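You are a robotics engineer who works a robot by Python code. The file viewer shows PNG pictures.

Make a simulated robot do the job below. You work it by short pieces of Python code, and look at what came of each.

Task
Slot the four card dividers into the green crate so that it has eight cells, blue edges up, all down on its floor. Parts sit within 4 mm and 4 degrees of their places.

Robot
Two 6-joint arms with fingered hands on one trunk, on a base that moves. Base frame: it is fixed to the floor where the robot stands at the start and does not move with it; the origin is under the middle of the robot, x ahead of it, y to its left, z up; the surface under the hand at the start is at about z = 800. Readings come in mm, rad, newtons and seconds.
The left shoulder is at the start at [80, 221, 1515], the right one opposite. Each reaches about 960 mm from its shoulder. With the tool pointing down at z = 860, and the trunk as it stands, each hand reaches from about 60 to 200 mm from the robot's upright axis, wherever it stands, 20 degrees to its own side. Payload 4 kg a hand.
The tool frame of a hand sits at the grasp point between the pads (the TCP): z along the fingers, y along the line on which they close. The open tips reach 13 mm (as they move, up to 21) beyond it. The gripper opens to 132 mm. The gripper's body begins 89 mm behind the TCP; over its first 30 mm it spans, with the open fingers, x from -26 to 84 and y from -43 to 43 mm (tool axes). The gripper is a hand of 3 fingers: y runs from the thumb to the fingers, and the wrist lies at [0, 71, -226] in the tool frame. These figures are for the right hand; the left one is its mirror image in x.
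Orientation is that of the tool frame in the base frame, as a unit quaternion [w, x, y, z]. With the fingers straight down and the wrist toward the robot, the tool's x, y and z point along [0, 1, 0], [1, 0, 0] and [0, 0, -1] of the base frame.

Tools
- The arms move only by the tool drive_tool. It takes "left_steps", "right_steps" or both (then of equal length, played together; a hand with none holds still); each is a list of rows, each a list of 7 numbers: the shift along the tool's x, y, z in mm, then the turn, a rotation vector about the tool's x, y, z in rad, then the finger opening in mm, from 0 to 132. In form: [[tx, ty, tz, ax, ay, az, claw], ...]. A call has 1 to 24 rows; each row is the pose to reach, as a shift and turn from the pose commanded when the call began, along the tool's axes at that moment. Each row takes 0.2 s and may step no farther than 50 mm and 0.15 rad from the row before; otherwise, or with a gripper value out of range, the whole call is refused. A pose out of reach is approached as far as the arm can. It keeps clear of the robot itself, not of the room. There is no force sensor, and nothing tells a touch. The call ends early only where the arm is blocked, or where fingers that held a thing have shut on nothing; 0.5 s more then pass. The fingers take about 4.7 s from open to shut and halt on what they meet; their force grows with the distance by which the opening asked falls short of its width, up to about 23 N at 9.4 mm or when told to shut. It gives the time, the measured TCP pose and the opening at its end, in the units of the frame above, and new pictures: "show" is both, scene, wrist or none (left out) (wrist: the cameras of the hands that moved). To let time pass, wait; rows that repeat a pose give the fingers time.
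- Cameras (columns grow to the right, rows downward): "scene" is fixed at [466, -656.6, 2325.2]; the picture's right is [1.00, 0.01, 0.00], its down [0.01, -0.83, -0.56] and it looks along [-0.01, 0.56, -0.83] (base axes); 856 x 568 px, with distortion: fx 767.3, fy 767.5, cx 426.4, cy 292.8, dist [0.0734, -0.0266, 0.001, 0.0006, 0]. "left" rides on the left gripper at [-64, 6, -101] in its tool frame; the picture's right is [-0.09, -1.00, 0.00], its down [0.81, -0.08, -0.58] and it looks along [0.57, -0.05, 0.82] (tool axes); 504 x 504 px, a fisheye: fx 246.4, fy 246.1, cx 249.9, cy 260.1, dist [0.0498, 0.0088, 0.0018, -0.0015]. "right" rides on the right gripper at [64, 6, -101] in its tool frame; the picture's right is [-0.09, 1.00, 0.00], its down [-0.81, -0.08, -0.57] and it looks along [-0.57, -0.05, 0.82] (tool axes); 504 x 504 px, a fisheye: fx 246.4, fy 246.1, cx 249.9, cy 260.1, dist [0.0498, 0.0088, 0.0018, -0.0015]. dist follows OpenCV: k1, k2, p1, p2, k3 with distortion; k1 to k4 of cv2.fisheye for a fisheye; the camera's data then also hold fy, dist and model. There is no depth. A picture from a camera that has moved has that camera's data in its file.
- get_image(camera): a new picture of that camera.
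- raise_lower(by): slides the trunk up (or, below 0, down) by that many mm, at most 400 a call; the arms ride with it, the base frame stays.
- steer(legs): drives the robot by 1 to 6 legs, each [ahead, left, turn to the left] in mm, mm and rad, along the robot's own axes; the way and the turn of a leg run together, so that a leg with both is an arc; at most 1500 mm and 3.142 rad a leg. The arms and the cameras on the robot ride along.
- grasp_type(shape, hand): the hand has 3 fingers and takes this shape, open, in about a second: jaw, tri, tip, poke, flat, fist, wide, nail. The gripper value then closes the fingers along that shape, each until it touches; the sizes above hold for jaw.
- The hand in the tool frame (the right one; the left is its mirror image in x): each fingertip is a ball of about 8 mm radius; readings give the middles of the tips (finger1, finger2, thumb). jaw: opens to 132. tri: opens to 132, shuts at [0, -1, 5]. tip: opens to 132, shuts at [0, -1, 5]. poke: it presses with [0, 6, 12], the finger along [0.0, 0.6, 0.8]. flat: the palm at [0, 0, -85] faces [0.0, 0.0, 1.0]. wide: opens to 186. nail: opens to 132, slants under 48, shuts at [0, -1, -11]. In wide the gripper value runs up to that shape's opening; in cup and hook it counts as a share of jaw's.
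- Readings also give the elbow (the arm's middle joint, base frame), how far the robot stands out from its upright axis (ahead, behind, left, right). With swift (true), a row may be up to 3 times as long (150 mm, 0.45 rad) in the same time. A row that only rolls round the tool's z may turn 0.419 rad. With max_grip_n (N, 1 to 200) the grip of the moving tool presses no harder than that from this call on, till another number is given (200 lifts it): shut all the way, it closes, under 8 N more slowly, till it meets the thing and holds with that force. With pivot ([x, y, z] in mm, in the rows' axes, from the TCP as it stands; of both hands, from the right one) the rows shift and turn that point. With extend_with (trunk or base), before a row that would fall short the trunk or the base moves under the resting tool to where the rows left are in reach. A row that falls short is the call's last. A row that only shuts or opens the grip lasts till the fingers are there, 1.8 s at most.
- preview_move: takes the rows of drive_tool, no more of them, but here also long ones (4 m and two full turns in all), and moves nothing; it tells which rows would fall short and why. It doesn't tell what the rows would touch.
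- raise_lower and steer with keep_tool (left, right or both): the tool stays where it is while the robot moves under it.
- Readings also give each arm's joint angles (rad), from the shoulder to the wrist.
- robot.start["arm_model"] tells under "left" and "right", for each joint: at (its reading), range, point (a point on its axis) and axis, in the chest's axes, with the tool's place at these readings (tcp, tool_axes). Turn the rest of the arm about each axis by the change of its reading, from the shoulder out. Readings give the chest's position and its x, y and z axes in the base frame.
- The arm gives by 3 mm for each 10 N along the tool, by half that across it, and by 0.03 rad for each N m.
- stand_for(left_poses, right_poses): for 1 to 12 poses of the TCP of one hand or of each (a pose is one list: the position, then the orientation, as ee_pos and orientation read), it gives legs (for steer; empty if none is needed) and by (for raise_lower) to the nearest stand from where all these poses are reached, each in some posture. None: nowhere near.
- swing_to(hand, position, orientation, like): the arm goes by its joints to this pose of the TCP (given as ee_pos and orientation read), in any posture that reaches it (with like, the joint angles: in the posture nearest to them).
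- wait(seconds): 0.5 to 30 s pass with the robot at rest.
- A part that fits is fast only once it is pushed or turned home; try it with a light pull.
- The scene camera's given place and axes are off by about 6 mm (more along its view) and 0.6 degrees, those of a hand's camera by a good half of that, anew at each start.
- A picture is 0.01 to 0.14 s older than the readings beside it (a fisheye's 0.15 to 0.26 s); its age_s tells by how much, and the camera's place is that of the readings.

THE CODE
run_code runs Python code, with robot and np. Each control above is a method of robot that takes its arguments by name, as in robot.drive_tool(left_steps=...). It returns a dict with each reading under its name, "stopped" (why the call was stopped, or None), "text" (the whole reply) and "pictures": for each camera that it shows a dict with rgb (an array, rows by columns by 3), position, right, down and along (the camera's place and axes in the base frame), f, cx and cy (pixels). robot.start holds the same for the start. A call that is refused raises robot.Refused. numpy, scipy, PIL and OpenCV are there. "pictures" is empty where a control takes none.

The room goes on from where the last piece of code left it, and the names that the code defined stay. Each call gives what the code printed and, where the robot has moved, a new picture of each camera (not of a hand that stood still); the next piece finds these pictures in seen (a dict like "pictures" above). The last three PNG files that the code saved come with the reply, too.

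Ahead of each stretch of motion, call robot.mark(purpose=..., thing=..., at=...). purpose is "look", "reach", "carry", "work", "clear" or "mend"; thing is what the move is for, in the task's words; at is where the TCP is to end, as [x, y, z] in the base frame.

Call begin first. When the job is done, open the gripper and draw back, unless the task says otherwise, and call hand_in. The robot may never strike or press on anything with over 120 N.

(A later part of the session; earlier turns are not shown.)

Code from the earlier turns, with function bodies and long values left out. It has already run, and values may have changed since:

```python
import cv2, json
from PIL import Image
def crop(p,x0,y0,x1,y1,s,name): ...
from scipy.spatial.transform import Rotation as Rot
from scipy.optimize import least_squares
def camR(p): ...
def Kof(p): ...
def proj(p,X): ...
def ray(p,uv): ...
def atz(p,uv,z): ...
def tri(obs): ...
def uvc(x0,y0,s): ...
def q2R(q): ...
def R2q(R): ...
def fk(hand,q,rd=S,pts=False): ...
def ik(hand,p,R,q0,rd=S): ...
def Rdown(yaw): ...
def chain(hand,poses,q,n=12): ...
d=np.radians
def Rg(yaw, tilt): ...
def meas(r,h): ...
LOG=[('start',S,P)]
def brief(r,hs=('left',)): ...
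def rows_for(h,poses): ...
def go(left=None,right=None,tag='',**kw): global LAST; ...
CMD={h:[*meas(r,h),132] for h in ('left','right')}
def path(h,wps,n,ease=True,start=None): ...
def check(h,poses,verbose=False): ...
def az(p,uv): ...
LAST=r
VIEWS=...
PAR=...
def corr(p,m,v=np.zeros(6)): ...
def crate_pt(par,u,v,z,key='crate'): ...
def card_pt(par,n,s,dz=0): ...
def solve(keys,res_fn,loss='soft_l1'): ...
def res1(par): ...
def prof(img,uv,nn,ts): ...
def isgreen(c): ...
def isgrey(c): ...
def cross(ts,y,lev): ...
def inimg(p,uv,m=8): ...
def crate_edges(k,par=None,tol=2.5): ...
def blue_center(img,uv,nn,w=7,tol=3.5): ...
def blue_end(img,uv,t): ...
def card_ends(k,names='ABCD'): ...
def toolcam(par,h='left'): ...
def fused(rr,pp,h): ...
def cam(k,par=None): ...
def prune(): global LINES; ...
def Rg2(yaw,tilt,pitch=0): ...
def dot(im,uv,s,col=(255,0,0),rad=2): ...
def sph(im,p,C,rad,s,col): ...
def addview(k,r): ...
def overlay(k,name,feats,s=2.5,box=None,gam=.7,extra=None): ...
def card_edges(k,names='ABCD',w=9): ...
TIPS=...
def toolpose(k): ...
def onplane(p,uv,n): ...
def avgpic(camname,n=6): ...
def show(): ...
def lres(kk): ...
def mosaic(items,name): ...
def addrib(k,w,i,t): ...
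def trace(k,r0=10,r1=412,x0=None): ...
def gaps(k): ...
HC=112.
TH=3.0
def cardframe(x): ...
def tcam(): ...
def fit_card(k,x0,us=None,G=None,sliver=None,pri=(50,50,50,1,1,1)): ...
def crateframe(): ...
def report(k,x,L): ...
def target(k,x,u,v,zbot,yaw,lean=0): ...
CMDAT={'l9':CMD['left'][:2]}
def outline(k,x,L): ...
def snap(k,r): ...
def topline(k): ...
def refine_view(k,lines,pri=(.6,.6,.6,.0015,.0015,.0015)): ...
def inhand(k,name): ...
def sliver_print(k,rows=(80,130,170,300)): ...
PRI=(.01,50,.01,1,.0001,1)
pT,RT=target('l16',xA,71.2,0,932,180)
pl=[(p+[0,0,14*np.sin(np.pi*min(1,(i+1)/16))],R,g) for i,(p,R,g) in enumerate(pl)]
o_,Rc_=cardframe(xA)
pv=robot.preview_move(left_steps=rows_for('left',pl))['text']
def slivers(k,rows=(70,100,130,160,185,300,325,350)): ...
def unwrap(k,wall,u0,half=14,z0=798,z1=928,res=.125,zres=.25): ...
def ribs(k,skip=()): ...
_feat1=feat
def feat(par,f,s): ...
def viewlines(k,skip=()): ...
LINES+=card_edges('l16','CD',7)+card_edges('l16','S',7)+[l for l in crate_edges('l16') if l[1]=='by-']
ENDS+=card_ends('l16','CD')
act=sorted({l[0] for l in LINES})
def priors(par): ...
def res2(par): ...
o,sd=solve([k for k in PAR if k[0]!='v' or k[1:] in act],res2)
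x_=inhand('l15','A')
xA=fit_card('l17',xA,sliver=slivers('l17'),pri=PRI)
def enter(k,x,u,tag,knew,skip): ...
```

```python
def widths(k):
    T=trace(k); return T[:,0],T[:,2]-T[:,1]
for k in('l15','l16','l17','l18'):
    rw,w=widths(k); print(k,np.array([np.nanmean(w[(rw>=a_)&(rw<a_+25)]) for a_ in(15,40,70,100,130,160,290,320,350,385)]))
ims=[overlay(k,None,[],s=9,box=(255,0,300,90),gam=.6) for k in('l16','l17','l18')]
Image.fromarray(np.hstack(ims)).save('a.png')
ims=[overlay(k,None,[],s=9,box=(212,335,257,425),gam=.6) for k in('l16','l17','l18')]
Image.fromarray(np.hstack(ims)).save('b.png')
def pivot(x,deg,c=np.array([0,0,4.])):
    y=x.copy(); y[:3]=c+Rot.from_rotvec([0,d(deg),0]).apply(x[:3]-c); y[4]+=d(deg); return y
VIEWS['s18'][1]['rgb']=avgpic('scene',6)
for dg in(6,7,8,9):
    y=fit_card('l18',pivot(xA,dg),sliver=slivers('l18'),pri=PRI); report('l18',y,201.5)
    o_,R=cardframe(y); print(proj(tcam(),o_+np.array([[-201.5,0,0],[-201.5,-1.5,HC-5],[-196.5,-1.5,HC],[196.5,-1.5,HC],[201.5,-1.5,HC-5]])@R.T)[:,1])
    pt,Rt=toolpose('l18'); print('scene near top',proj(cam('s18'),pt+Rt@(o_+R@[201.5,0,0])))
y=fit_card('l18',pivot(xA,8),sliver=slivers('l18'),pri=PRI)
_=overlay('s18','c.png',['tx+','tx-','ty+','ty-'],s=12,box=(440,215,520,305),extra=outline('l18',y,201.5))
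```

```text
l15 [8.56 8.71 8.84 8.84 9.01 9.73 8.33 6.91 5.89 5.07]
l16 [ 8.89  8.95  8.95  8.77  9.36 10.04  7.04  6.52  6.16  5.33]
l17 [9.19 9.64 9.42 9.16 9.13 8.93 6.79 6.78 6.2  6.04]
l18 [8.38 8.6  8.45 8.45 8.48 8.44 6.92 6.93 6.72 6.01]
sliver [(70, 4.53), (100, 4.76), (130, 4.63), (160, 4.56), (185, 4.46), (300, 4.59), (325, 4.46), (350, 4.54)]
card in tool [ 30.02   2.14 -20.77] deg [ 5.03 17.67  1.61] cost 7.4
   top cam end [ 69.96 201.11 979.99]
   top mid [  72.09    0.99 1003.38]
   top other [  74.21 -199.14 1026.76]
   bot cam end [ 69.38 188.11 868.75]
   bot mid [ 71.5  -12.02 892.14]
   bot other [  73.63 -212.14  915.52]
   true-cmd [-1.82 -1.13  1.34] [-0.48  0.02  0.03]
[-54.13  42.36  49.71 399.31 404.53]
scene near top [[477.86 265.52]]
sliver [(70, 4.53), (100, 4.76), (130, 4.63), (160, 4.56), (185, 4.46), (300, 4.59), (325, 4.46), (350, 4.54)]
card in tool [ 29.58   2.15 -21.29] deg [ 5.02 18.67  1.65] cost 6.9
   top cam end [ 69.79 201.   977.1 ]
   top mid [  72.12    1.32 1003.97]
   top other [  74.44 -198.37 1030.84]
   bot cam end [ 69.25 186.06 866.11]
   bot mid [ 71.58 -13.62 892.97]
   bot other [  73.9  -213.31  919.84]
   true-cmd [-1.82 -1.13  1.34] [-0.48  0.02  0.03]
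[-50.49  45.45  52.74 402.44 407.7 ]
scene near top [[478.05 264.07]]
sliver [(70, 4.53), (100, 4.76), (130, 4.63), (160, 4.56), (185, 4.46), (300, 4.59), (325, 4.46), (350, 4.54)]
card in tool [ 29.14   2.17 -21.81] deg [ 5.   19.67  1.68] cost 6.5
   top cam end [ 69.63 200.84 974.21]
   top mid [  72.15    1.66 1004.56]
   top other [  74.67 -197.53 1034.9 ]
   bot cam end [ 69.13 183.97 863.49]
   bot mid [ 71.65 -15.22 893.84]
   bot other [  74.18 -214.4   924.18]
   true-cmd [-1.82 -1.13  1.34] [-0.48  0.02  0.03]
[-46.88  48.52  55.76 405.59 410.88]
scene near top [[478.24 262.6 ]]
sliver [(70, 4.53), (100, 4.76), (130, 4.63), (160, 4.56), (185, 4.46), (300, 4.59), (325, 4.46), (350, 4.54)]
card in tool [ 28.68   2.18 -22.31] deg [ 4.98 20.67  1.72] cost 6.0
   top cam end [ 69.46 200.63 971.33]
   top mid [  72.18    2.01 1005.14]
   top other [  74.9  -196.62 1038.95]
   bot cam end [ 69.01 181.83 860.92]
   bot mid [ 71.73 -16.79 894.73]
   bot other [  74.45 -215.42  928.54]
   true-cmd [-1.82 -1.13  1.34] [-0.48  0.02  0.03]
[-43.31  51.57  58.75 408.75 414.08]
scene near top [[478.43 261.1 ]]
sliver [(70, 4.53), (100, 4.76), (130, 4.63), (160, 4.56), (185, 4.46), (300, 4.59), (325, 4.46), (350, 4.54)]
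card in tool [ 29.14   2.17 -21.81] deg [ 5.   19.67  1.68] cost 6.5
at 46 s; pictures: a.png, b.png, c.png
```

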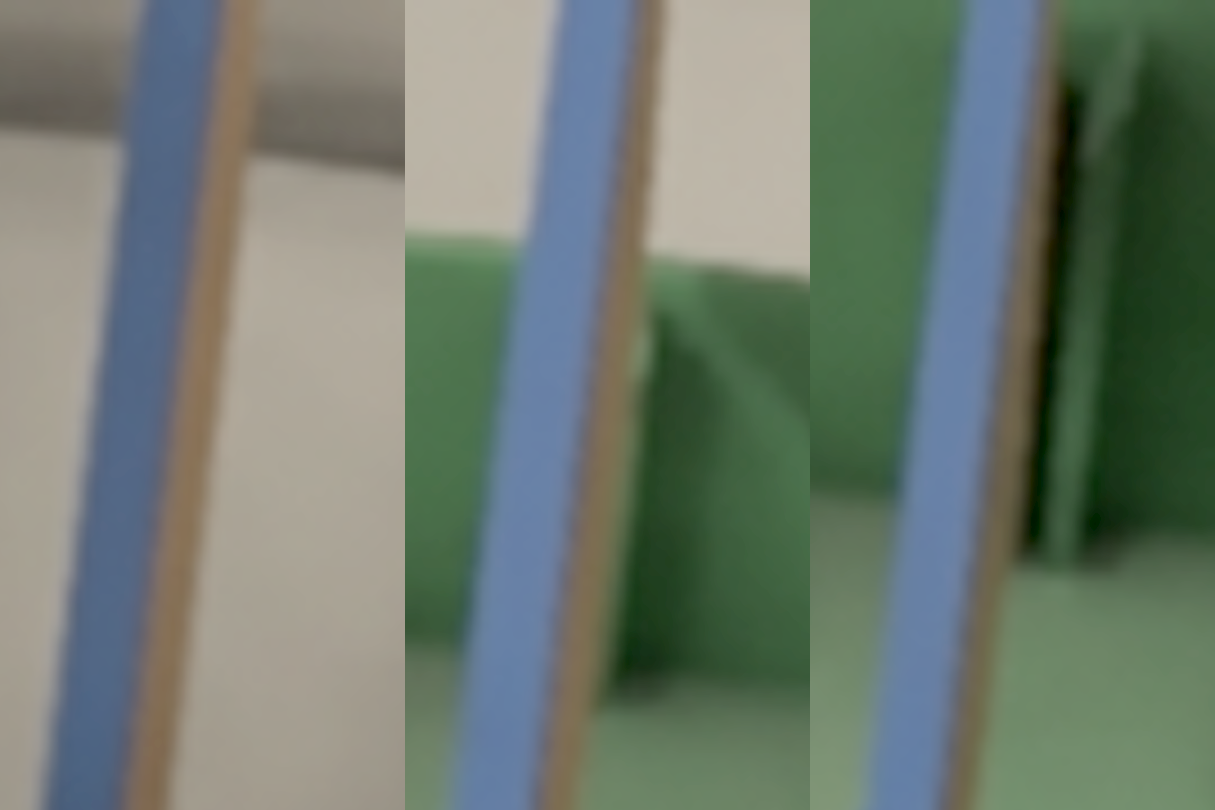

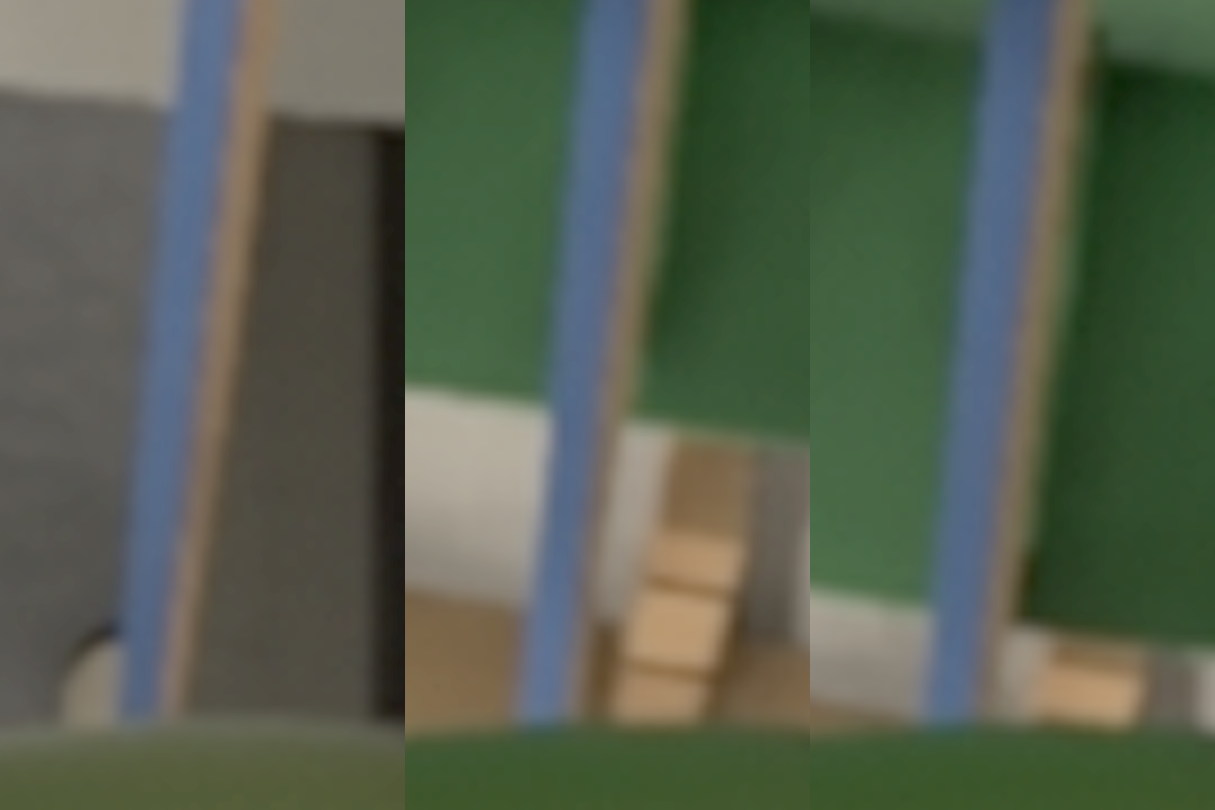

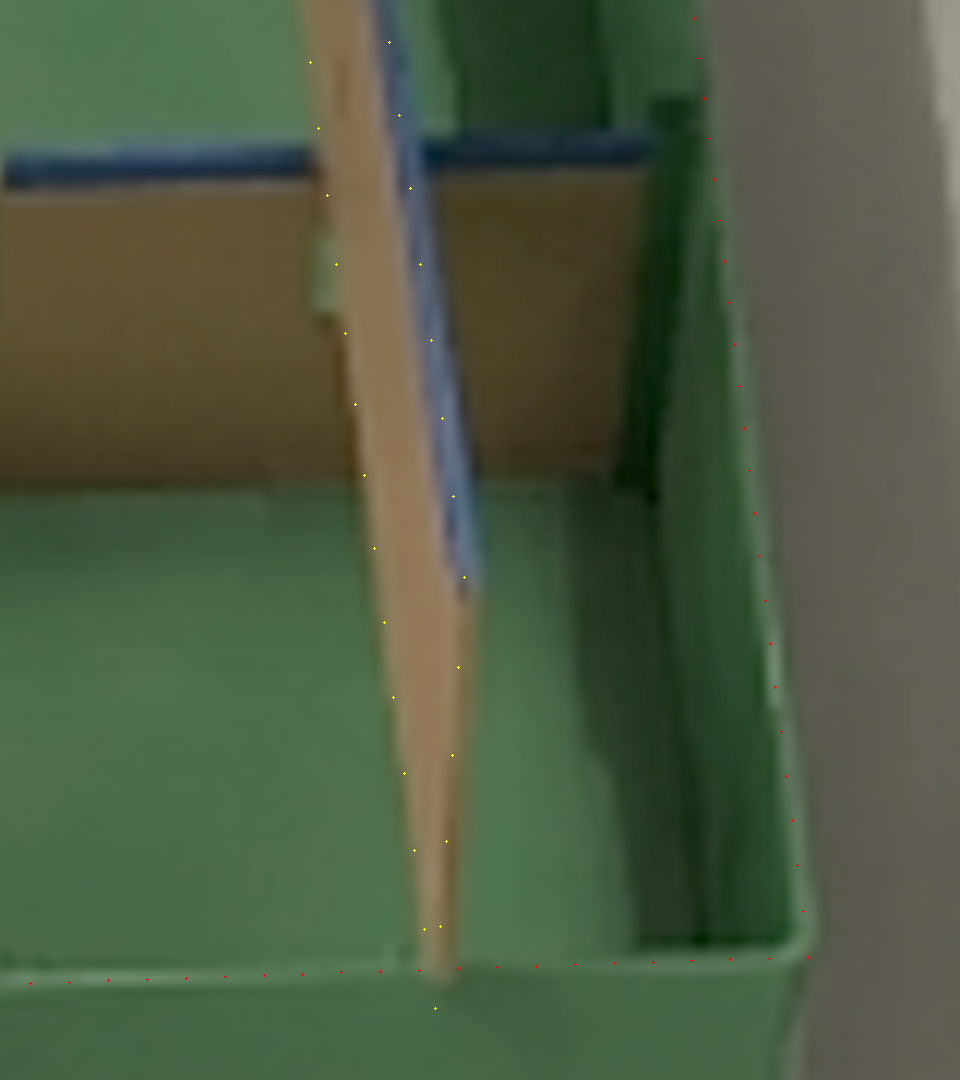

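```python
xA=fit_card('l18',pivot(xA,8.15),sliver=slivers('l18'),pri=PRI)
LH=201.8
def target2(k,x,u,v,zc,th,yaw=180):
    """command with the card's far edge (at rim level) at v+LH, its far bottom corner at zc, far end lower by th degrees"""
    oc,Rcr=crateframe(); o_,R=cardframe(x); Rw=Rcr@Rdown(d(yaw))@Rot.from_rotvec([0,d(th),0]).as_matrix()
    h=float(np.clip(923-zc,6,HC)); ow=oc+Rcr@[u,v+LH,zc+h]-Rw@[-LH,0,HC-h]
    Rt=Rw@R.T; pt=ow-Rt@o_; p0,R0=toolpose(k); pc,Rc_=CMDAT[k]
    return pt-(p0-pc),Rot.from_matrix(Rc_@R0.T@Rt).as_matrix(),0
def corners(k,x,poses):
    oc,Rcr=crateframe(); o_,R=cardframe(x); p0,R0=toolpose(k); pc,Rc_=CMDAT[k]
    for p,Rr,g in poses:
        pt=p+p0-pc; Rt=R0@Rc_.T@Rr; print(p,*[Rcr.T@(pt+Rt@(o_+R@[s*LH,0,HC])-oc) for s in(-1,1)])
p_,R_=CMD['left'][:2]; T=target2('l17',xA,72,-2.5,925,2.3)
pl=[(p_+[0,0,dz],R_,0) for dz in(5,15,27,37)]+path('left',[T],5,start=[p_+[0,0,41],R_,0]); corners('l17',xA,pl); check('left',pl)
robot.mark(purpose='mend',thing='first long card divider',at=[float(v) for v in T[0]])
r=go(left=pl,tag='mendA'); snap('l19',r); VIEWS['s19'][1]['rgb']=avgpic('scene',5)
refine_view('l19',viewlines('l19',(1,))); xA=fit_card('l19',xA,sliver=slivers('l19'),pri=PRI); report('l19',xA,LH)
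_=overlay('l19','a.png',['tx+','tx-','ty+','ty-','S'])
_=overlay('s19','c.png',['tx+','tx-','ty+','ty-'],s=12,box=(440,215,520,305),extra=outline('l19',xA,LH))
```

```text
sliver [(70, 4.53), (100, 4.76), (130, 4.63), (160, 4.56), (185, 4.46), (300, 4.59), (325, 4.46), (350, 4.54)]
card in tool [ 29.07   2.17 -21.88] deg [ 5.   19.82  1.69] cost 6.4
[538.51 534.57 992.31] [ 71.09 186.11 868.5 ] [  73.74 -213.41  925.69]
[ 538.51  534.57 1002.31] [ 71.09 186.11 878.5 ] [  73.74 -213.41  935.69]
[ 538.51  534.57 1014.31] [ 71.09 186.11 890.5 ] [  73.74 -213.41  947.69]
[ 538.51  534.57 1024.31] [ 71.09 186.11 900.5 ] [  73.74 -213.41  957.69]
[ 538.49  534.7  1028.82] [ 71.19 187.69 906.8 ] [  73.54 -212.48  959.28]
[ 538.44  534.98 1029.97] [ 71.42 191.11 911.98] [  73.09 -210.29  953.98]
[ 538.39  535.27 1031.12] [ 71.65 194.44 917.24] [  72.64 -207.93  948.72]
[ 538.34  535.55 1032.27] [ 71.89 197.65 922.58] [  72.2  -205.41  943.52]
[ 538.32  535.68 1032.79] [ 72.   199.06 925.  ] [  72.   -204.22  941.2 ]
left min [ 0.53  0.28  0.    1.32  0.04 -1.11  2.54] max [ 0.57  0.31  0.    1.46  0.15 -1.01  2.57] step 12.0 0.026
t 48.6 stopped None chest [3.6, 0.1, 1583.8]
left [ 536.8  534.1 1033.4] err [-1.52 -1.58  0.61] rot err deg [-0.02 -0.3  -0.23] open 0.0 q [0.532, 0.253, 0.0, 1.499, 0.045, -1.084, 2.569]
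l19 view corr [-0.43 -0.18  0.89] [-6.98  0.87 -1.97] cost 15.9
   ty+ 15 -0.12 0.15; ty- 13 0.18 0.21; gy+0 3 -0.27 0.04; gy-0 4 -0.26 0.06; S 13 -0.43 0.15
sliver []
Traceback (most recent call last):
  File "code41", line 17, in <module>
    refine_view('l19',viewlines('l19',(1,))); xA=fit_card('l19',xA,sliver=slivers('l19'),pri=PRI); report('l19',xA,LH)
                                                 ~~~~~~~~^^^^^^^^^^^^^^^^^^^^^^^^^^^^^^^^^^^^^^^^
  File "code30", line 17, in fit_card
    o_=least_squares(f,x0,loss='soft_l1',x_scale='jac'); print('card in tool',o_.x[:3],'deg',np.degrees(o_.x[3:]),'cost %.1f'%o_.cost); return o_.x
  File "code30", line 14, in f
    rows=np.array([s[0] for s in sliver]); sv=np.array([s[1] for s in sliver]); y=-TH/2*np.sign(sv[0])
                                                                                                ~~^^^
IndexError: index 0 is out of bounds for axis 0 with size 0
at 49 s; pictures: scene, left
```

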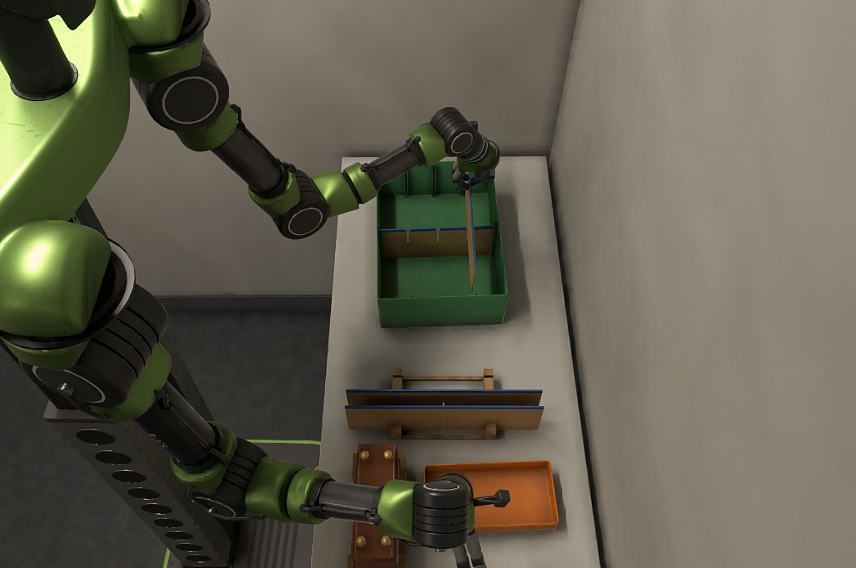

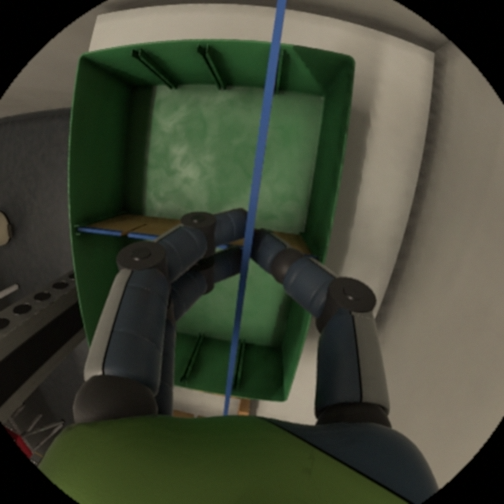

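```python
PAR['vl19']=np.zeros(6)
y=fit_card('l19',xA,pri=(.01,50,.01,.001,.0001,1)); report('l19',y,LH)
_=overlay('l19','a.png',['tx+','tx-','ty+','ty-','S'])
_=overlay('s19','c.png',['tx+','tx-','ty+','ty-','by-'],s=7,box=(365,150,520,335),extra=outline('l19',y,LH))
for k in('s14','s16','s17','s18','s19'):
    print(k,'; '.join('%s %d %.2f %.2f'%(ft,len(s),*(lambda e:(np.median(e),e.std()))(((proj(cam(k),feat(PAR,ft,s))-uv)*nn).sum(1))) for _,ft,s,uv,nn in crate_edges(k)+ribs(k)+card_edges(k,'S')))
sliver_print('l19',(100,160,300))
```

```text
card in tool [ 29.07   2.09 -21.88] deg [ 5.   19.82  2.43] cost 7.7
   top cam end [  74.58  202.72 1036.58]
   top mid [  72.05    1.15 1045.75]
   top other [  69.52 -200.43 1054.91]
   bot cam end [ 74.62 197.63 924.69]
   bot mid [ 72.09  -3.94 933.86]
   bot other [  69.56 -205.52  943.03]
   true-cmd [-1.39 -1.23  0.64] [-0.03 -0.3  -0.25]
s14 tx+ 10 -0.49 0.76; tx- 16 0.04 0.07; ty+ 30 -0.04 0.08; by- 12 0.05 0.21; gy+-1 4 -0.05 0.03; gy+0 4 0.07 0.10; gy+1 4 -0.04 0.10; S 29 -0.60 0.07
s16 tx+ 11 -0.48 0.84; tx- 18 0.06 0.06; ty+ 30 -0.04 0.08; gy+-1 4 -0.04 0.03; gy+0 4 0.07 0.10; gy+1 4 -0.01 0.10; S 6 -0.61 0.06
s17 tx+ 27 0.41 0.37; tx- 5 0.04 0.05; ty+ 11 -0.09 0.08; by- 26 -0.02 0.13; gy+-1 4 -0.05 0.03; gy+0 4 0.08 0.10; S 15 -0.55 0.05
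s18 tx+ 24 0.51 0.41; tx- 7 0.06 0.04; by- 25 -0.03 0.11; gy+-1 3 -0.05 0.02; gy+0 4 0.08 0.08; S 12 -0.65 0.04
s19 tx+ 27 0.31 0.58; tx- 6 0.07 0.03; by- 25 -0.02 0.11; gy+-1 3 -0.05 0.02; gy+0 4 0.08 0.08; S 12 -0.67 0.06
100 259
[[ 62  62  60  60  57  55  54  54  54  54  55  57  59  60  61  61  60  59  60  60  59]
 [ 85  84  82  81  80  79  79  79  79  79  80  80  81  82  85  86  85  84  84  83  82]
 [ 56  58  65  82 101 115 121 123 123 123 122 115 100  82  67  59  55  54  54  54  54]]
160 251
[[ 69  69  67  63  58  56  56  55  55  56  56  55  58  67  70  71  72  71  72  71  72]
 [ 96  96  93  87  80  77  77  76  77  76  77  76  81  93  98  99  99  99  99  99  99]
 [ 63  67  76  89 101 110 114 115 116 115 111 100  87  78  69  65  64  64  65  65  65]]
300 232
[[63 64 64 61 49 32 22 20 20 19 25 45 63 70 69 67 67 66 65 63 63]
 [88 89 89 85 69 49 36 33 32 32 39 62 85 96 97 96 96 96 94 94 93]
 [57 58 59 61 57 50 48 50 51 47 46 55 64 65 63 61 61 60 60 59 59]]
at 49 s; pictures: a.png, c.png
```

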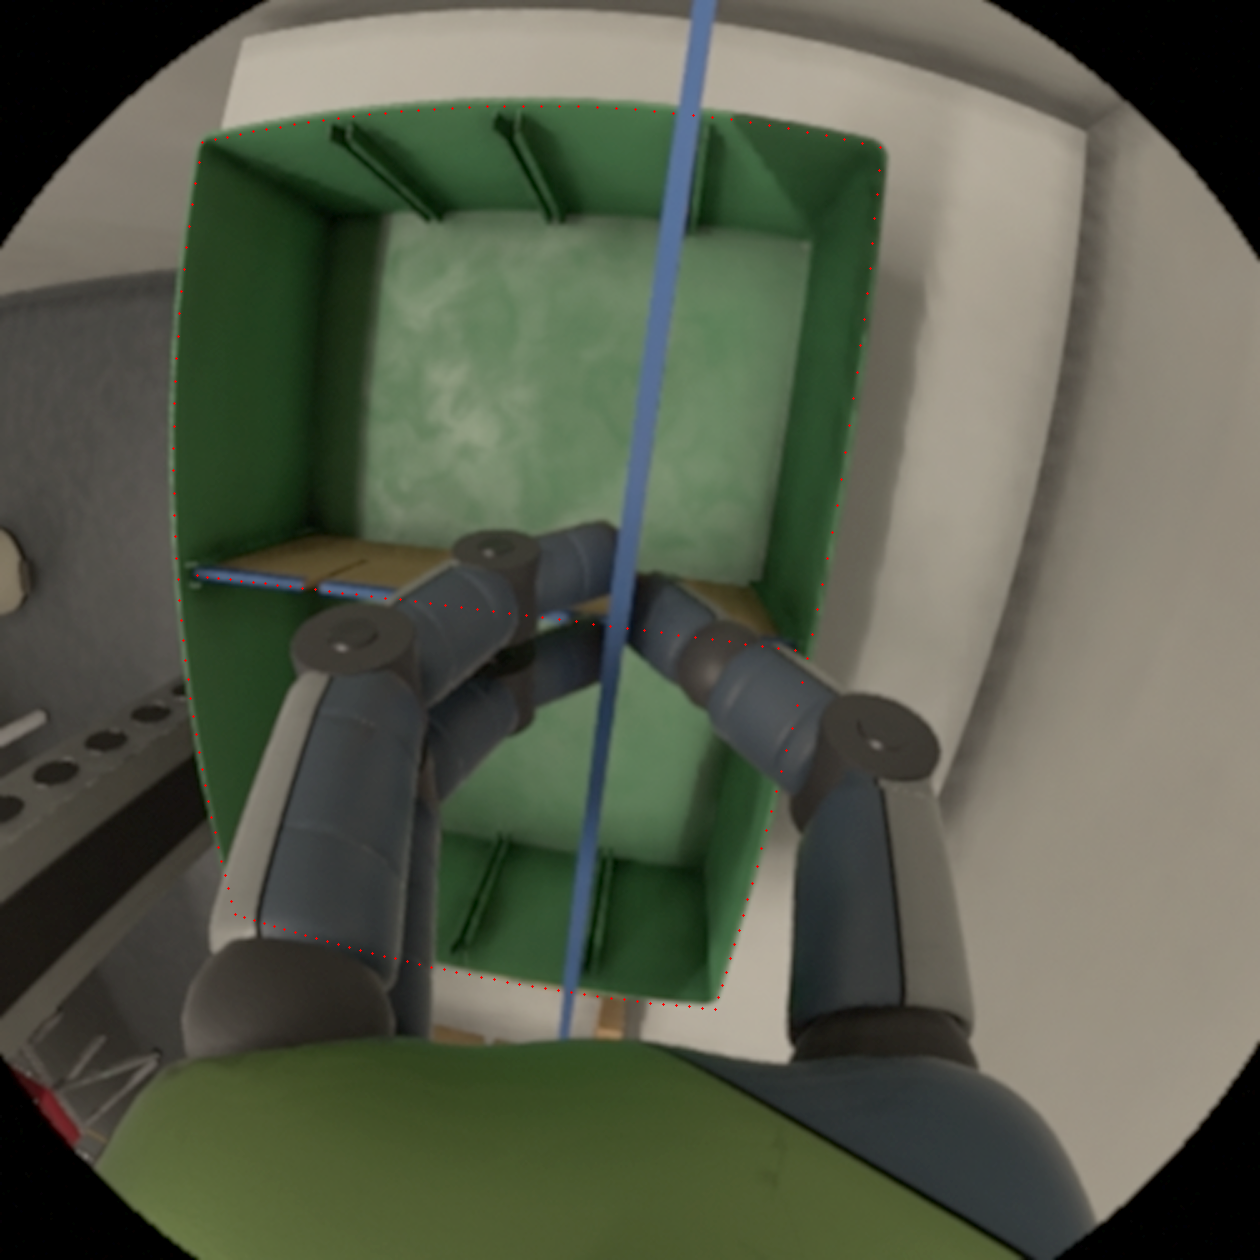

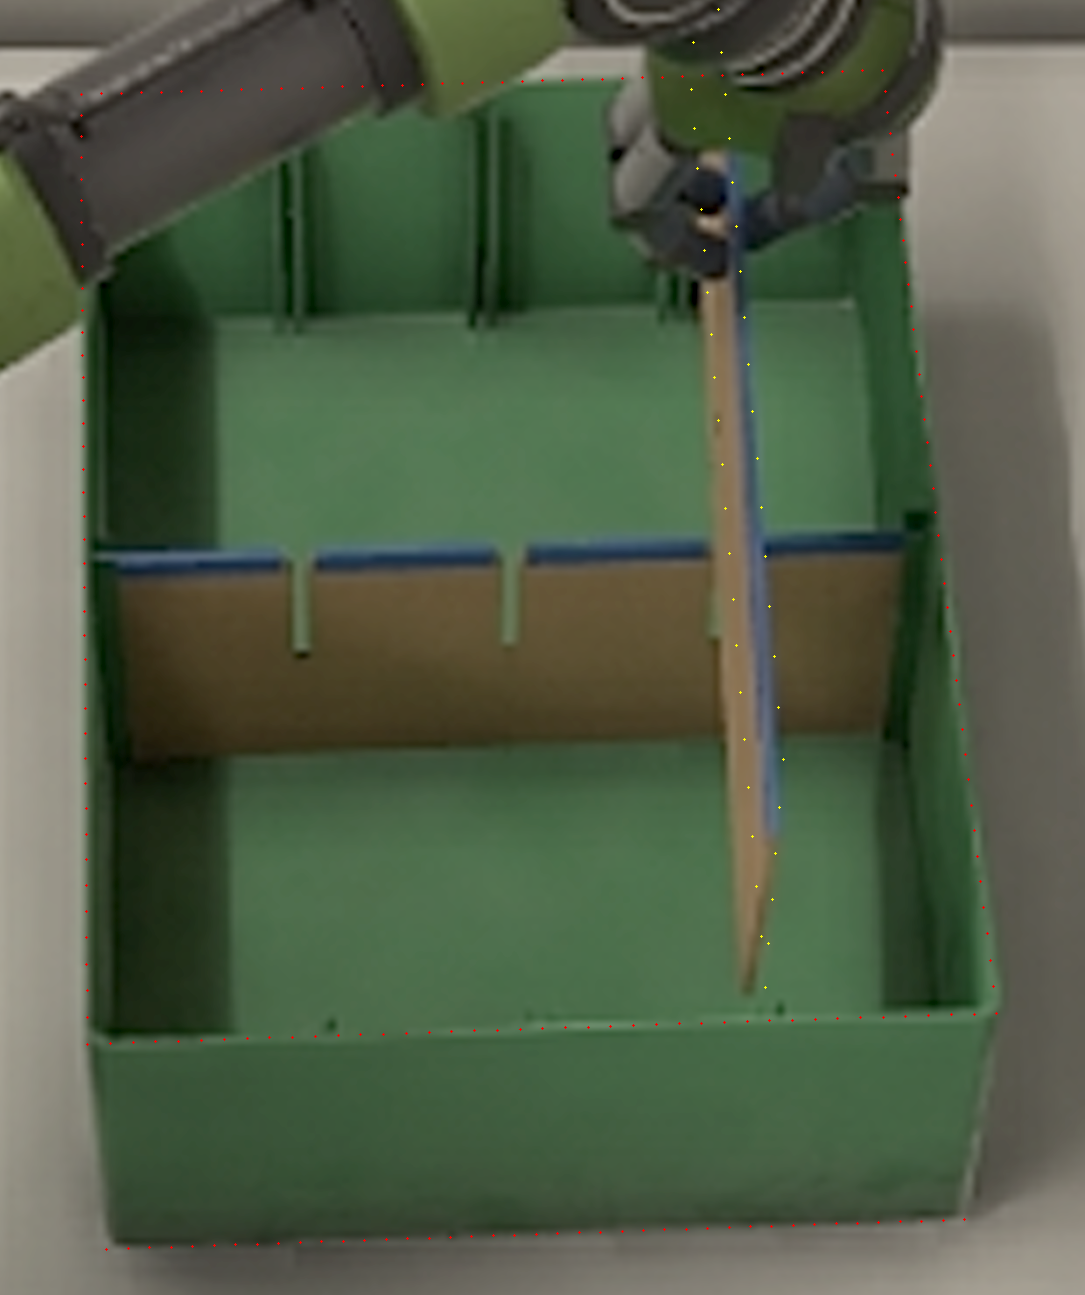

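```python
g=robot.get_image(camera='left'); A_=np.asarray(g['pictures']['left']['rgb'],float); B_=VIEWS['l19'][1]['rgb']
print({a_:b_ for a_,b_ in g['pictures']['left'].items() if a_ in('position','age_s')},g['pictures']['left']['along'].tolist(),LAST['pictures']['left']['along'].tolist(),LAST['pictures']['left']['position'])
def shift(A_,B_,box=(90,20,250,120)):
    x0,y0,x1,y1=box; a_=A_[y0:y1,x0:x1].mean(2).astype(np.float32); b_=np.asarray(B_,float)[y0:y1,x0:x1].mean(2).astype(np.float32)
    return cv2.findTransformECC(b_,a_,np.eye(2,3,dtype=np.float32),cv2.MOTION_TRANSLATION)[1][:,2]
print(shift(A_,B_),shift(A_,LAST['pictures']['left']['rgb']))
for k,t in(('l9','overB'),('l10','hoverB'),('l11','inB'),('l17','hoverA'),('l18','inA'),('l16','liftA')):
    pp=[l for l in LOG if l[0]==t][0][2]; print(k,shift(VIEWS[k][1]['rgb'],pp['left']['rgb']))
r2=robot.wait(seconds=0.5); brief(r2)
g2=robot.get_image(camera='left'); A2=np.asarray(g2['pictures']['left']['rgb'],float); print(shift(A2,B_),shift(A2,B_,(235,110,290,190)),g2['pictures']['left']['along'].tolist(),g2['pictures']['left']['position'])
```

```text
{'position': array([ 538.5,  565.8, 1149.3]), 'age_s': 0.215} [-0.0041, -0.3025, -0.9531] [-0.0041, -0.3025, -0.9531] [ 538.5  565.8 1149.3]
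[ 0. -0.] [ 0. -0.]
l9 [ 0.02 -0.01]
l10 [-0.02 -0.  ]
l11 [-0.02 -0.01]
l17 [-0.01  0.  ]
l18 [ 0.   -0.01]
l16 [0.03 0.  ]
t 49.1 stopped None chest [3.6, 0.1, 1583.8]
left [ 536.6  534.1 1033.3] err [-1.72 -1.58  0.51] rot err deg [ 0.06 -0.4  -0.17] open 0.0 q [0.531, 0.253, 0.0, 1.501, 0.044, -1.082, 2.569]
[0.31 2.57] [-0.21  2.47] [-0.0045, -0.3011, -0.9536] [ 538.4  565.6 1149.2]
at 49 s; pictures: scene
```

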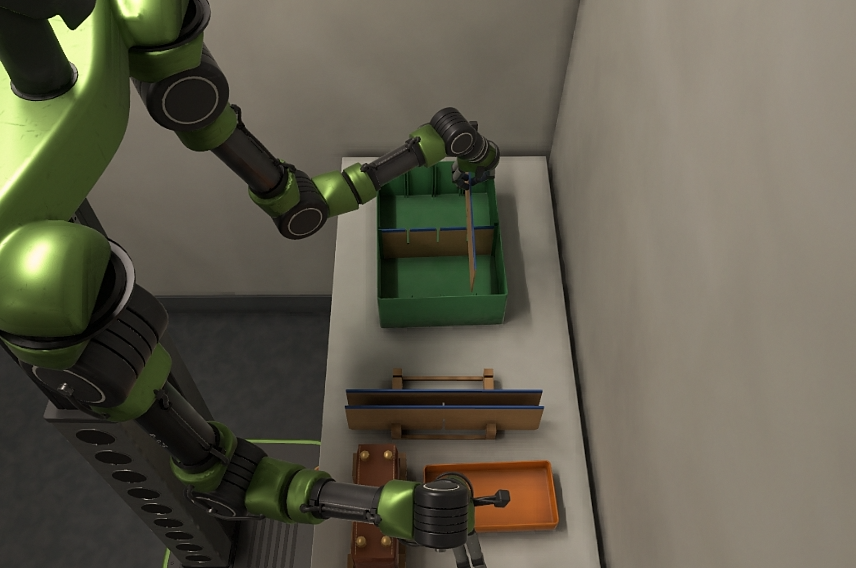

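```python
def settled(k,wait=True,rr=None):
    global LAST
    if wait: rr=robot.wait(seconds=0.5)
    LAST=rr; pl_=robot.get_image(camera='left')['pictures']; ps=robot.get_image(camera='scene')['pictures']
    VIEWS[k]=('left',fused(rr,pl_,'left')); PAR['v'+k]=np.zeros(6); VIEWS[k][1]['rgb']=avgpic('left',4); CMDAT[k]=CMD['left'][:2]
    s='s'+k[1:]; VIEWS[s]=('scene',dict(ps['scene'])); VIEWS[s][1]['rgb']=avgpic('scene',4); PAR['v'+s]=np.zeros(6)
settled('l20',False,r2)
refine_view('l20',viewlines('l20',(1,)))
y=fit_card('l20',xA,pri=(.01,50,.01,.001,.0001,1)); report('l20',y,LH); slivers('l20')
_=overlay('l20','a.png',['tx+','tx-','ty+','ty-','S'])
ims=[overlay(s,None,['ty-'],s=14,box=(460,225,492,300),extra=outline(l,x,LH)) for s,l,x in(('s17','l17',pivot(xA,-8.15)),('s18','l18',xA),('s20','l20',y))]
Image.fromarray(np.hstack(ims)).save('c.png')
ims=[overlay(k,None,[],s=7,box=(215,195,285,290),gam=.5) for k in('l17','l18','l20')]
Image.fromarray(np.hstack(ims)).save('b.png')
```

```text
l20 view corr [ 0.03 -0.15  1.  ] [-0.28  0.6  -0.72] cost 4.8
   ty+ 30 -0.03 0.20; ty- 12 -0.03 0.31; gy+-1 4 -0.06 0.01; gy+0 4 -0.07 0.06; gy-0 4 -0.14 0.05; S 12 -0.14 0.13
card in tool [ 29.07   2.09 -21.88] deg [ 5.   19.82  2.43] cost 8.3
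   top cam end [  74.16  202.56 1035.69]
   top mid [  71.79    0.97 1044.59]
   top other [  69.42 -200.62 1053.48]
   bot cam end [ 74.21 197.62 923.8 ]
   bot mid [ 71.84  -3.97 932.7 ]
   bot other [  69.46 -205.56  941.59]
   true-cmd [-1.66 -1.41 -0.48] [ 0.05 -0.3  -0.21]
sliver []
at 49 s; pictures: a.png, c.png, b.png
```

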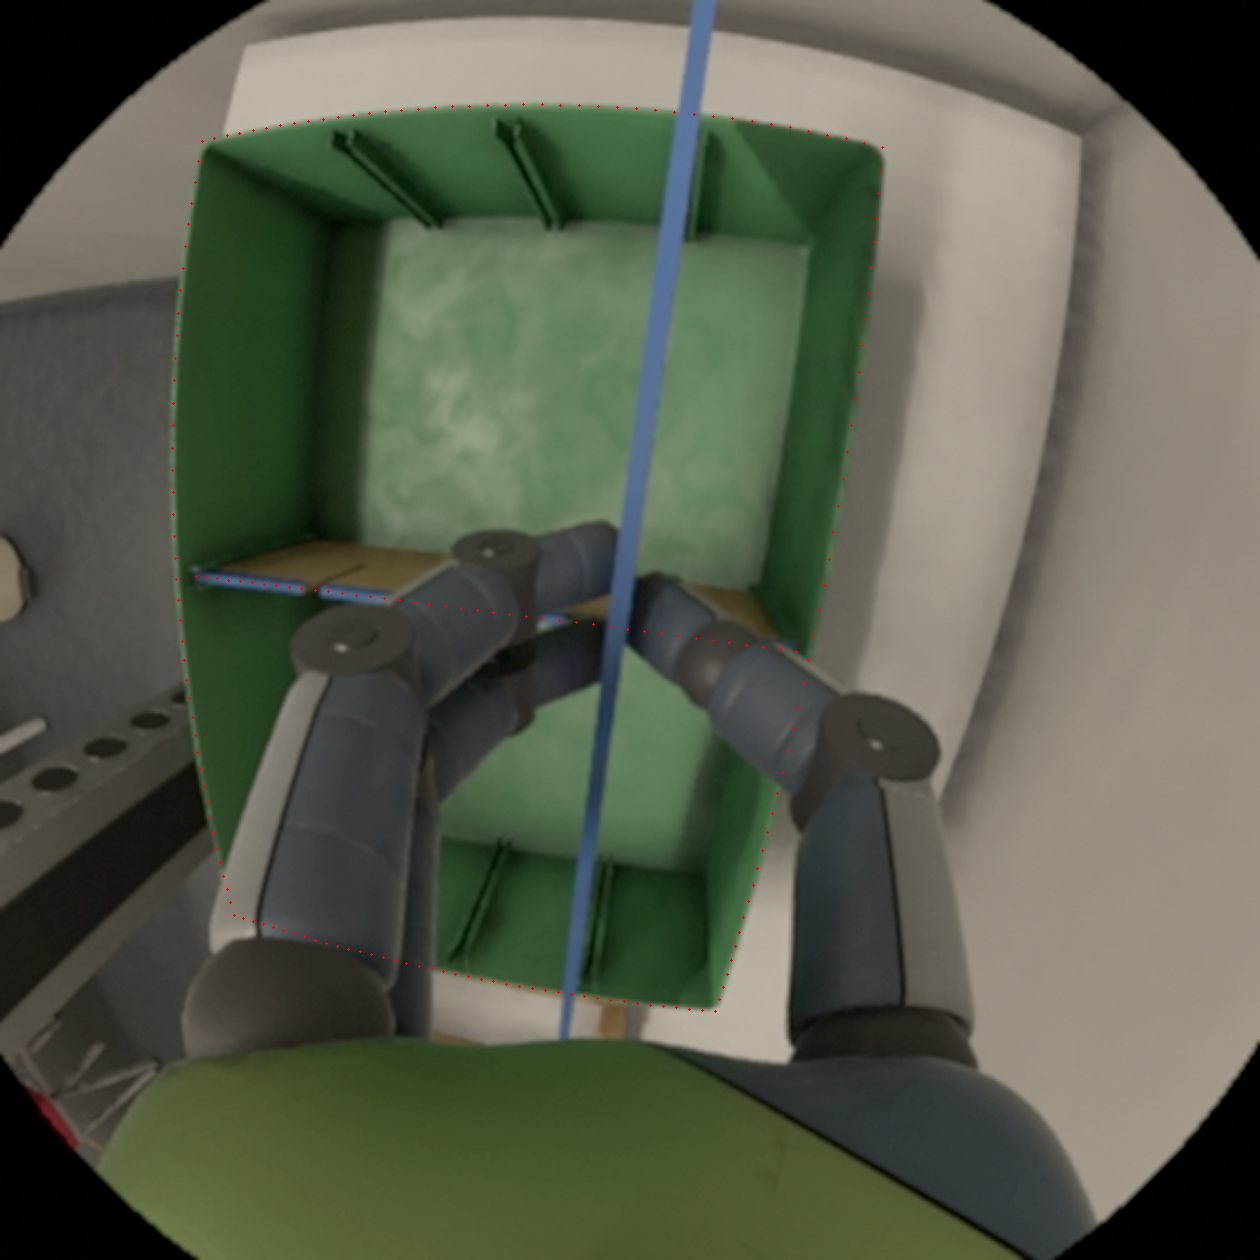

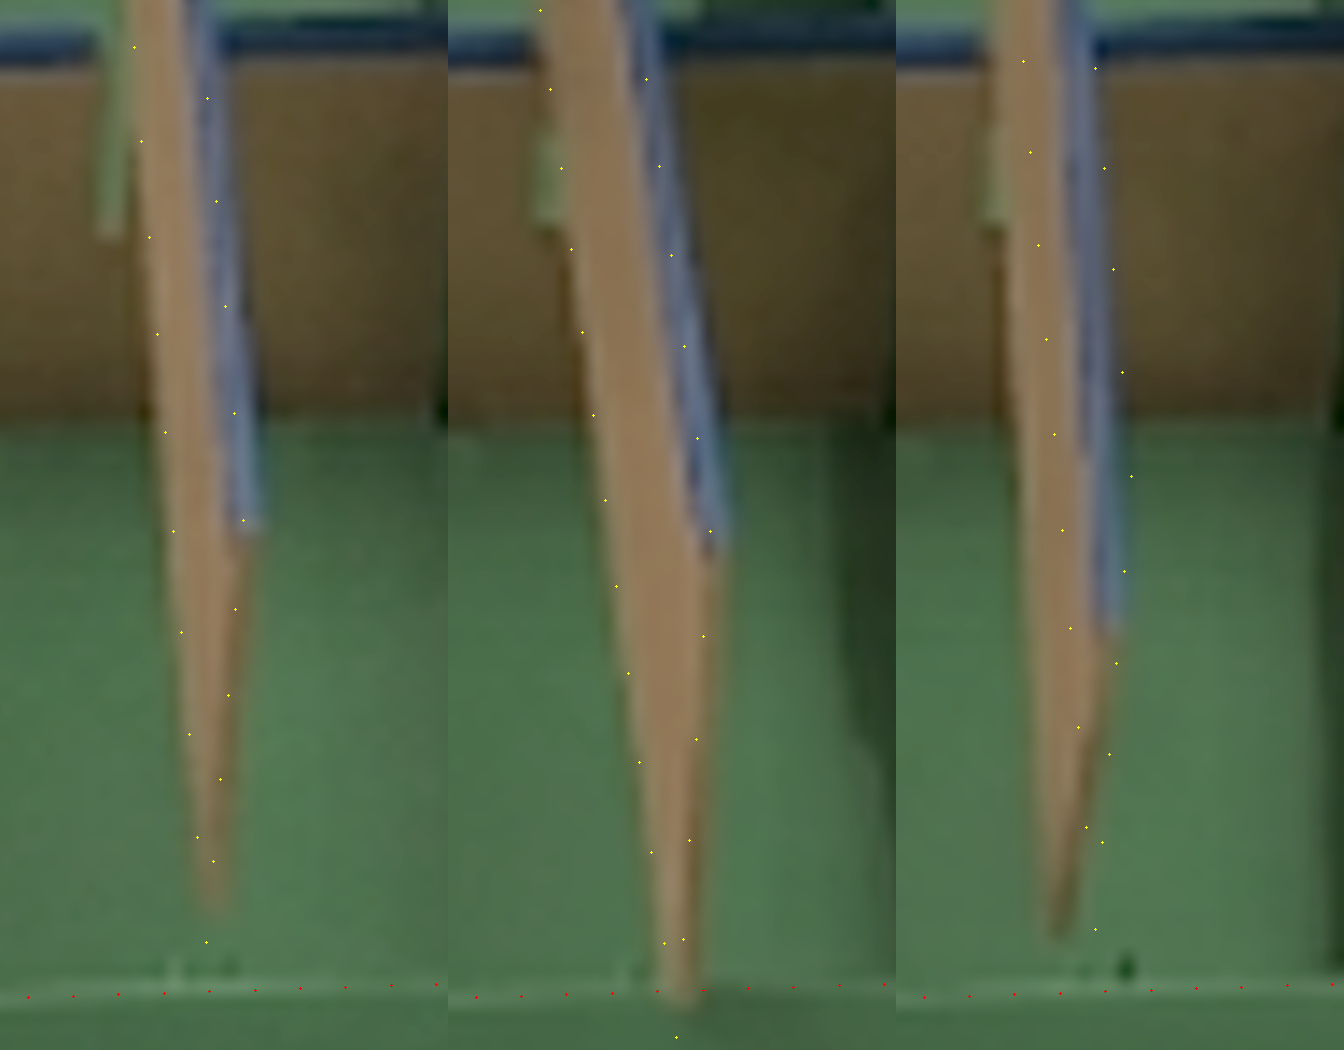

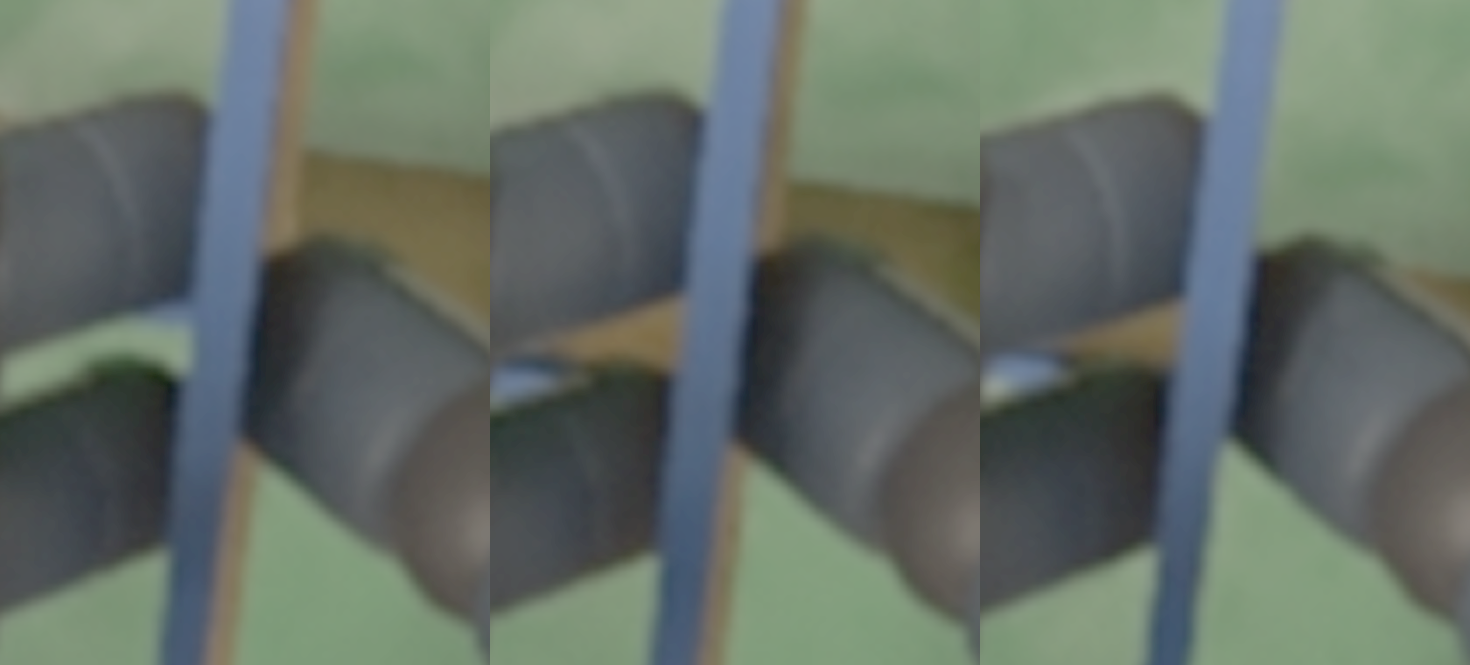

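```python
def fit_both(k,x0,top,bot,sliver=None,sp=1.0):
    T=trace(k); ok=~np.isnan(T[:,1]); ok=ok&np.roll(ok,3)&np.roll(ok,-3); T=T[ok][::4]; tcm=tcam(); pt,Rt=toolpose(k); sc_=cam('s'+k[1:])
    o0,R0=cardframe(x0); g0=R0.T@(np.array([0,0,4.])-o0)
    def curve(o_,R,y,w,rows):
        g=proj(tcm,o_+np.c_[np.linspace(-220,220,120),np.zeros(120)+y,np.zeros(120)+w]@R.T); return np.interp(rows,g[:,1],g[:,0])
    def f(x,dbg=False):
        o_,R=cardframe(x); g=R.T@(np.array([0,0,4.])-o_)
        e_=proj(sc_,pt+(o_+np.array([[LH,0,0],[LH,0,HC]])@R.T)@Rt.T)-np.array([top,bot])
        out=[(curve(o_,R,0,0.5,T[:,0])-(T[:,1]+T[:,2])/2)/.6,(g-g0)[[0,2]]/sp,(e_/[.25,.5]).ravel()]
        if sliver:
            rows=np.array([s[0] for s in sliver]); sv=np.array([s[1] for s in sliver]); out.append((curve(o_,R,-TH/2,HC,rows)-curve(o_,R,-TH/2,2,rows)-sv)/.3)
        if dbg: print('scene res',e_.ravel(),'grip in card',g,'was',g0,'sliver pred',curve(o_,R,-TH/2,HC,[100,330])-curve(o_,R,-TH/2,0,[100,330]),curve(o_,R,TH/2,HC,[100,330])-curve(o_,R,TH/2,0,[100,330]))
        return np.concatenate(out)
    o_=least_squares(f,x0,x_scale='jac'); f(o_.x,True); print('card in tool',o_.x[:3],'deg',np.degrees(o_.x[3:]),'cost %.1f'%o_.cost); return o_.x
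z14=uvc(460,225,14); xA0=np.array([32.45,2.12,-17.5,d(5.2),d(11.67),d(1.34)])
y17=fit_both('l17',xA0,z14(246,517),z14(211,942),slivers('l17')); report('l17',y17,LH)
y18=fit_both('l18',xA0,z14(713-448,538),z14(677-448,1036),slivers('l18')); report('l18',y18,LH)
y=fit_both('l20',xA0,z14(214,610),z14(159,969)); report('l20',y,LH)
print('as first gripped'); report('l20',xA0,LH)
_=overlay('s20','c.png',['tx+','tx-','ty+','ty-','by-'],s=9,box=(430,160,520,305),extra=outline('l20',y,LH))
_=overlay('l20','b.png',[],s=12,box=(205,335,265,415),gam=.5,extra=outline('l20',y,LH)[21:])
```

```text
sliver [(70, 4.89), (100, 5.05), (130, 5.01), (160, 4.88), (185, 4.77), (300, 4.62), (325, 4.82), (350, 4.44)]
scene res [ 0.31  0.2   0.36 -0.1 ] grip in card [-35.64   0.03  14.18] was [-36.17   0.04  14.55] sliver pred [5.48 4.01] [9.2  6.71]
card in tool [ 32.02   2.12 -17.01] deg [ 5.26 11.64  1.36] cost 18.6
   top cam end [  73.96  203.4  1043.03]
   top mid [  73.14    1.6  1042.48]
   top other [  72.33 -200.2  1041.92]
   bot cam end [ 74.84 203.7  931.03]
   bot mid [ 74.03   1.9  930.48]
   bot other [  73.22 -199.89  929.93]
   true-cmd [ 0.09 -0.12 -0.5 ] [-5.47 -1.02 -0.11]
sliver [(70, 4.53), (100, 4.76), (130, 4.63), (160, 4.56), (185, 4.46), (300, 4.59), (325, 4.46), (350, 4.54)]
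scene res [-0.16 -0.32 -0.02  0.18] grip in card [-36.49   0.17  14.47] was [-36.17   0.04  14.55] sliver pred [4.98 4.22] [8.32 7.03]
card in tool [ 29.4    2.17 -21.92] deg [ 5.03 19.79  1.68] cost 8.6
   top cam end [ 69.59 200.79 973.79]
   top mid [  72.16    1.38 1004.62]
   top other [  74.74 -198.04 1035.44]
   bot cam end [ 69.16 183.68 863.11]
   bot mid [ 71.73 -15.74 893.93]
   bot other [  74.31 -215.15  924.75]
   true-cmd [ -1.63  -2.24 -44.14] [-6.31 -0.37  0.44]
scene res [0.07 0.04 0.   0.03] grip in card [-36.02   0.39  14.56] was [-36.17   0.04  14.55] sliver pred [1.1  0.81] [4.83 3.55]
card in tool [ 32.16   1.93 -17.72] deg [ 4.02 12.01  2.07] cost 9.2
   top cam end [  75.11  200.18 1058.25]
   top mid [  71.57   -0.73 1039.69]
   top other [  68.03 -201.65 1021.13]
   bot cam end [ 72.87 210.52 946.75]
   bot mid [ 69.33   9.61 928.19]
   bot other [  65.8  -191.31  909.63]
   true-cmd [-1.66 -1.41 -0.48] [ 0.05 -0.3  -0.21]
as first gripped
   top cam end [  72.45  199.86 1059.38]
   top mid [  71.36   -0.95 1039.41]
   top other [  70.27 -201.75 1019.44]
   bot cam end [ 72.5  210.94 947.93]
   bot mid [ 71.42  10.14 927.96]
   bot other [  70.33 -190.67  907.99]
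   true-cmd [-1.66 -1.41 -0.48] [ 0.05 -0.3  -0.21]
at 49 s; pictures: c.png, b.png
```

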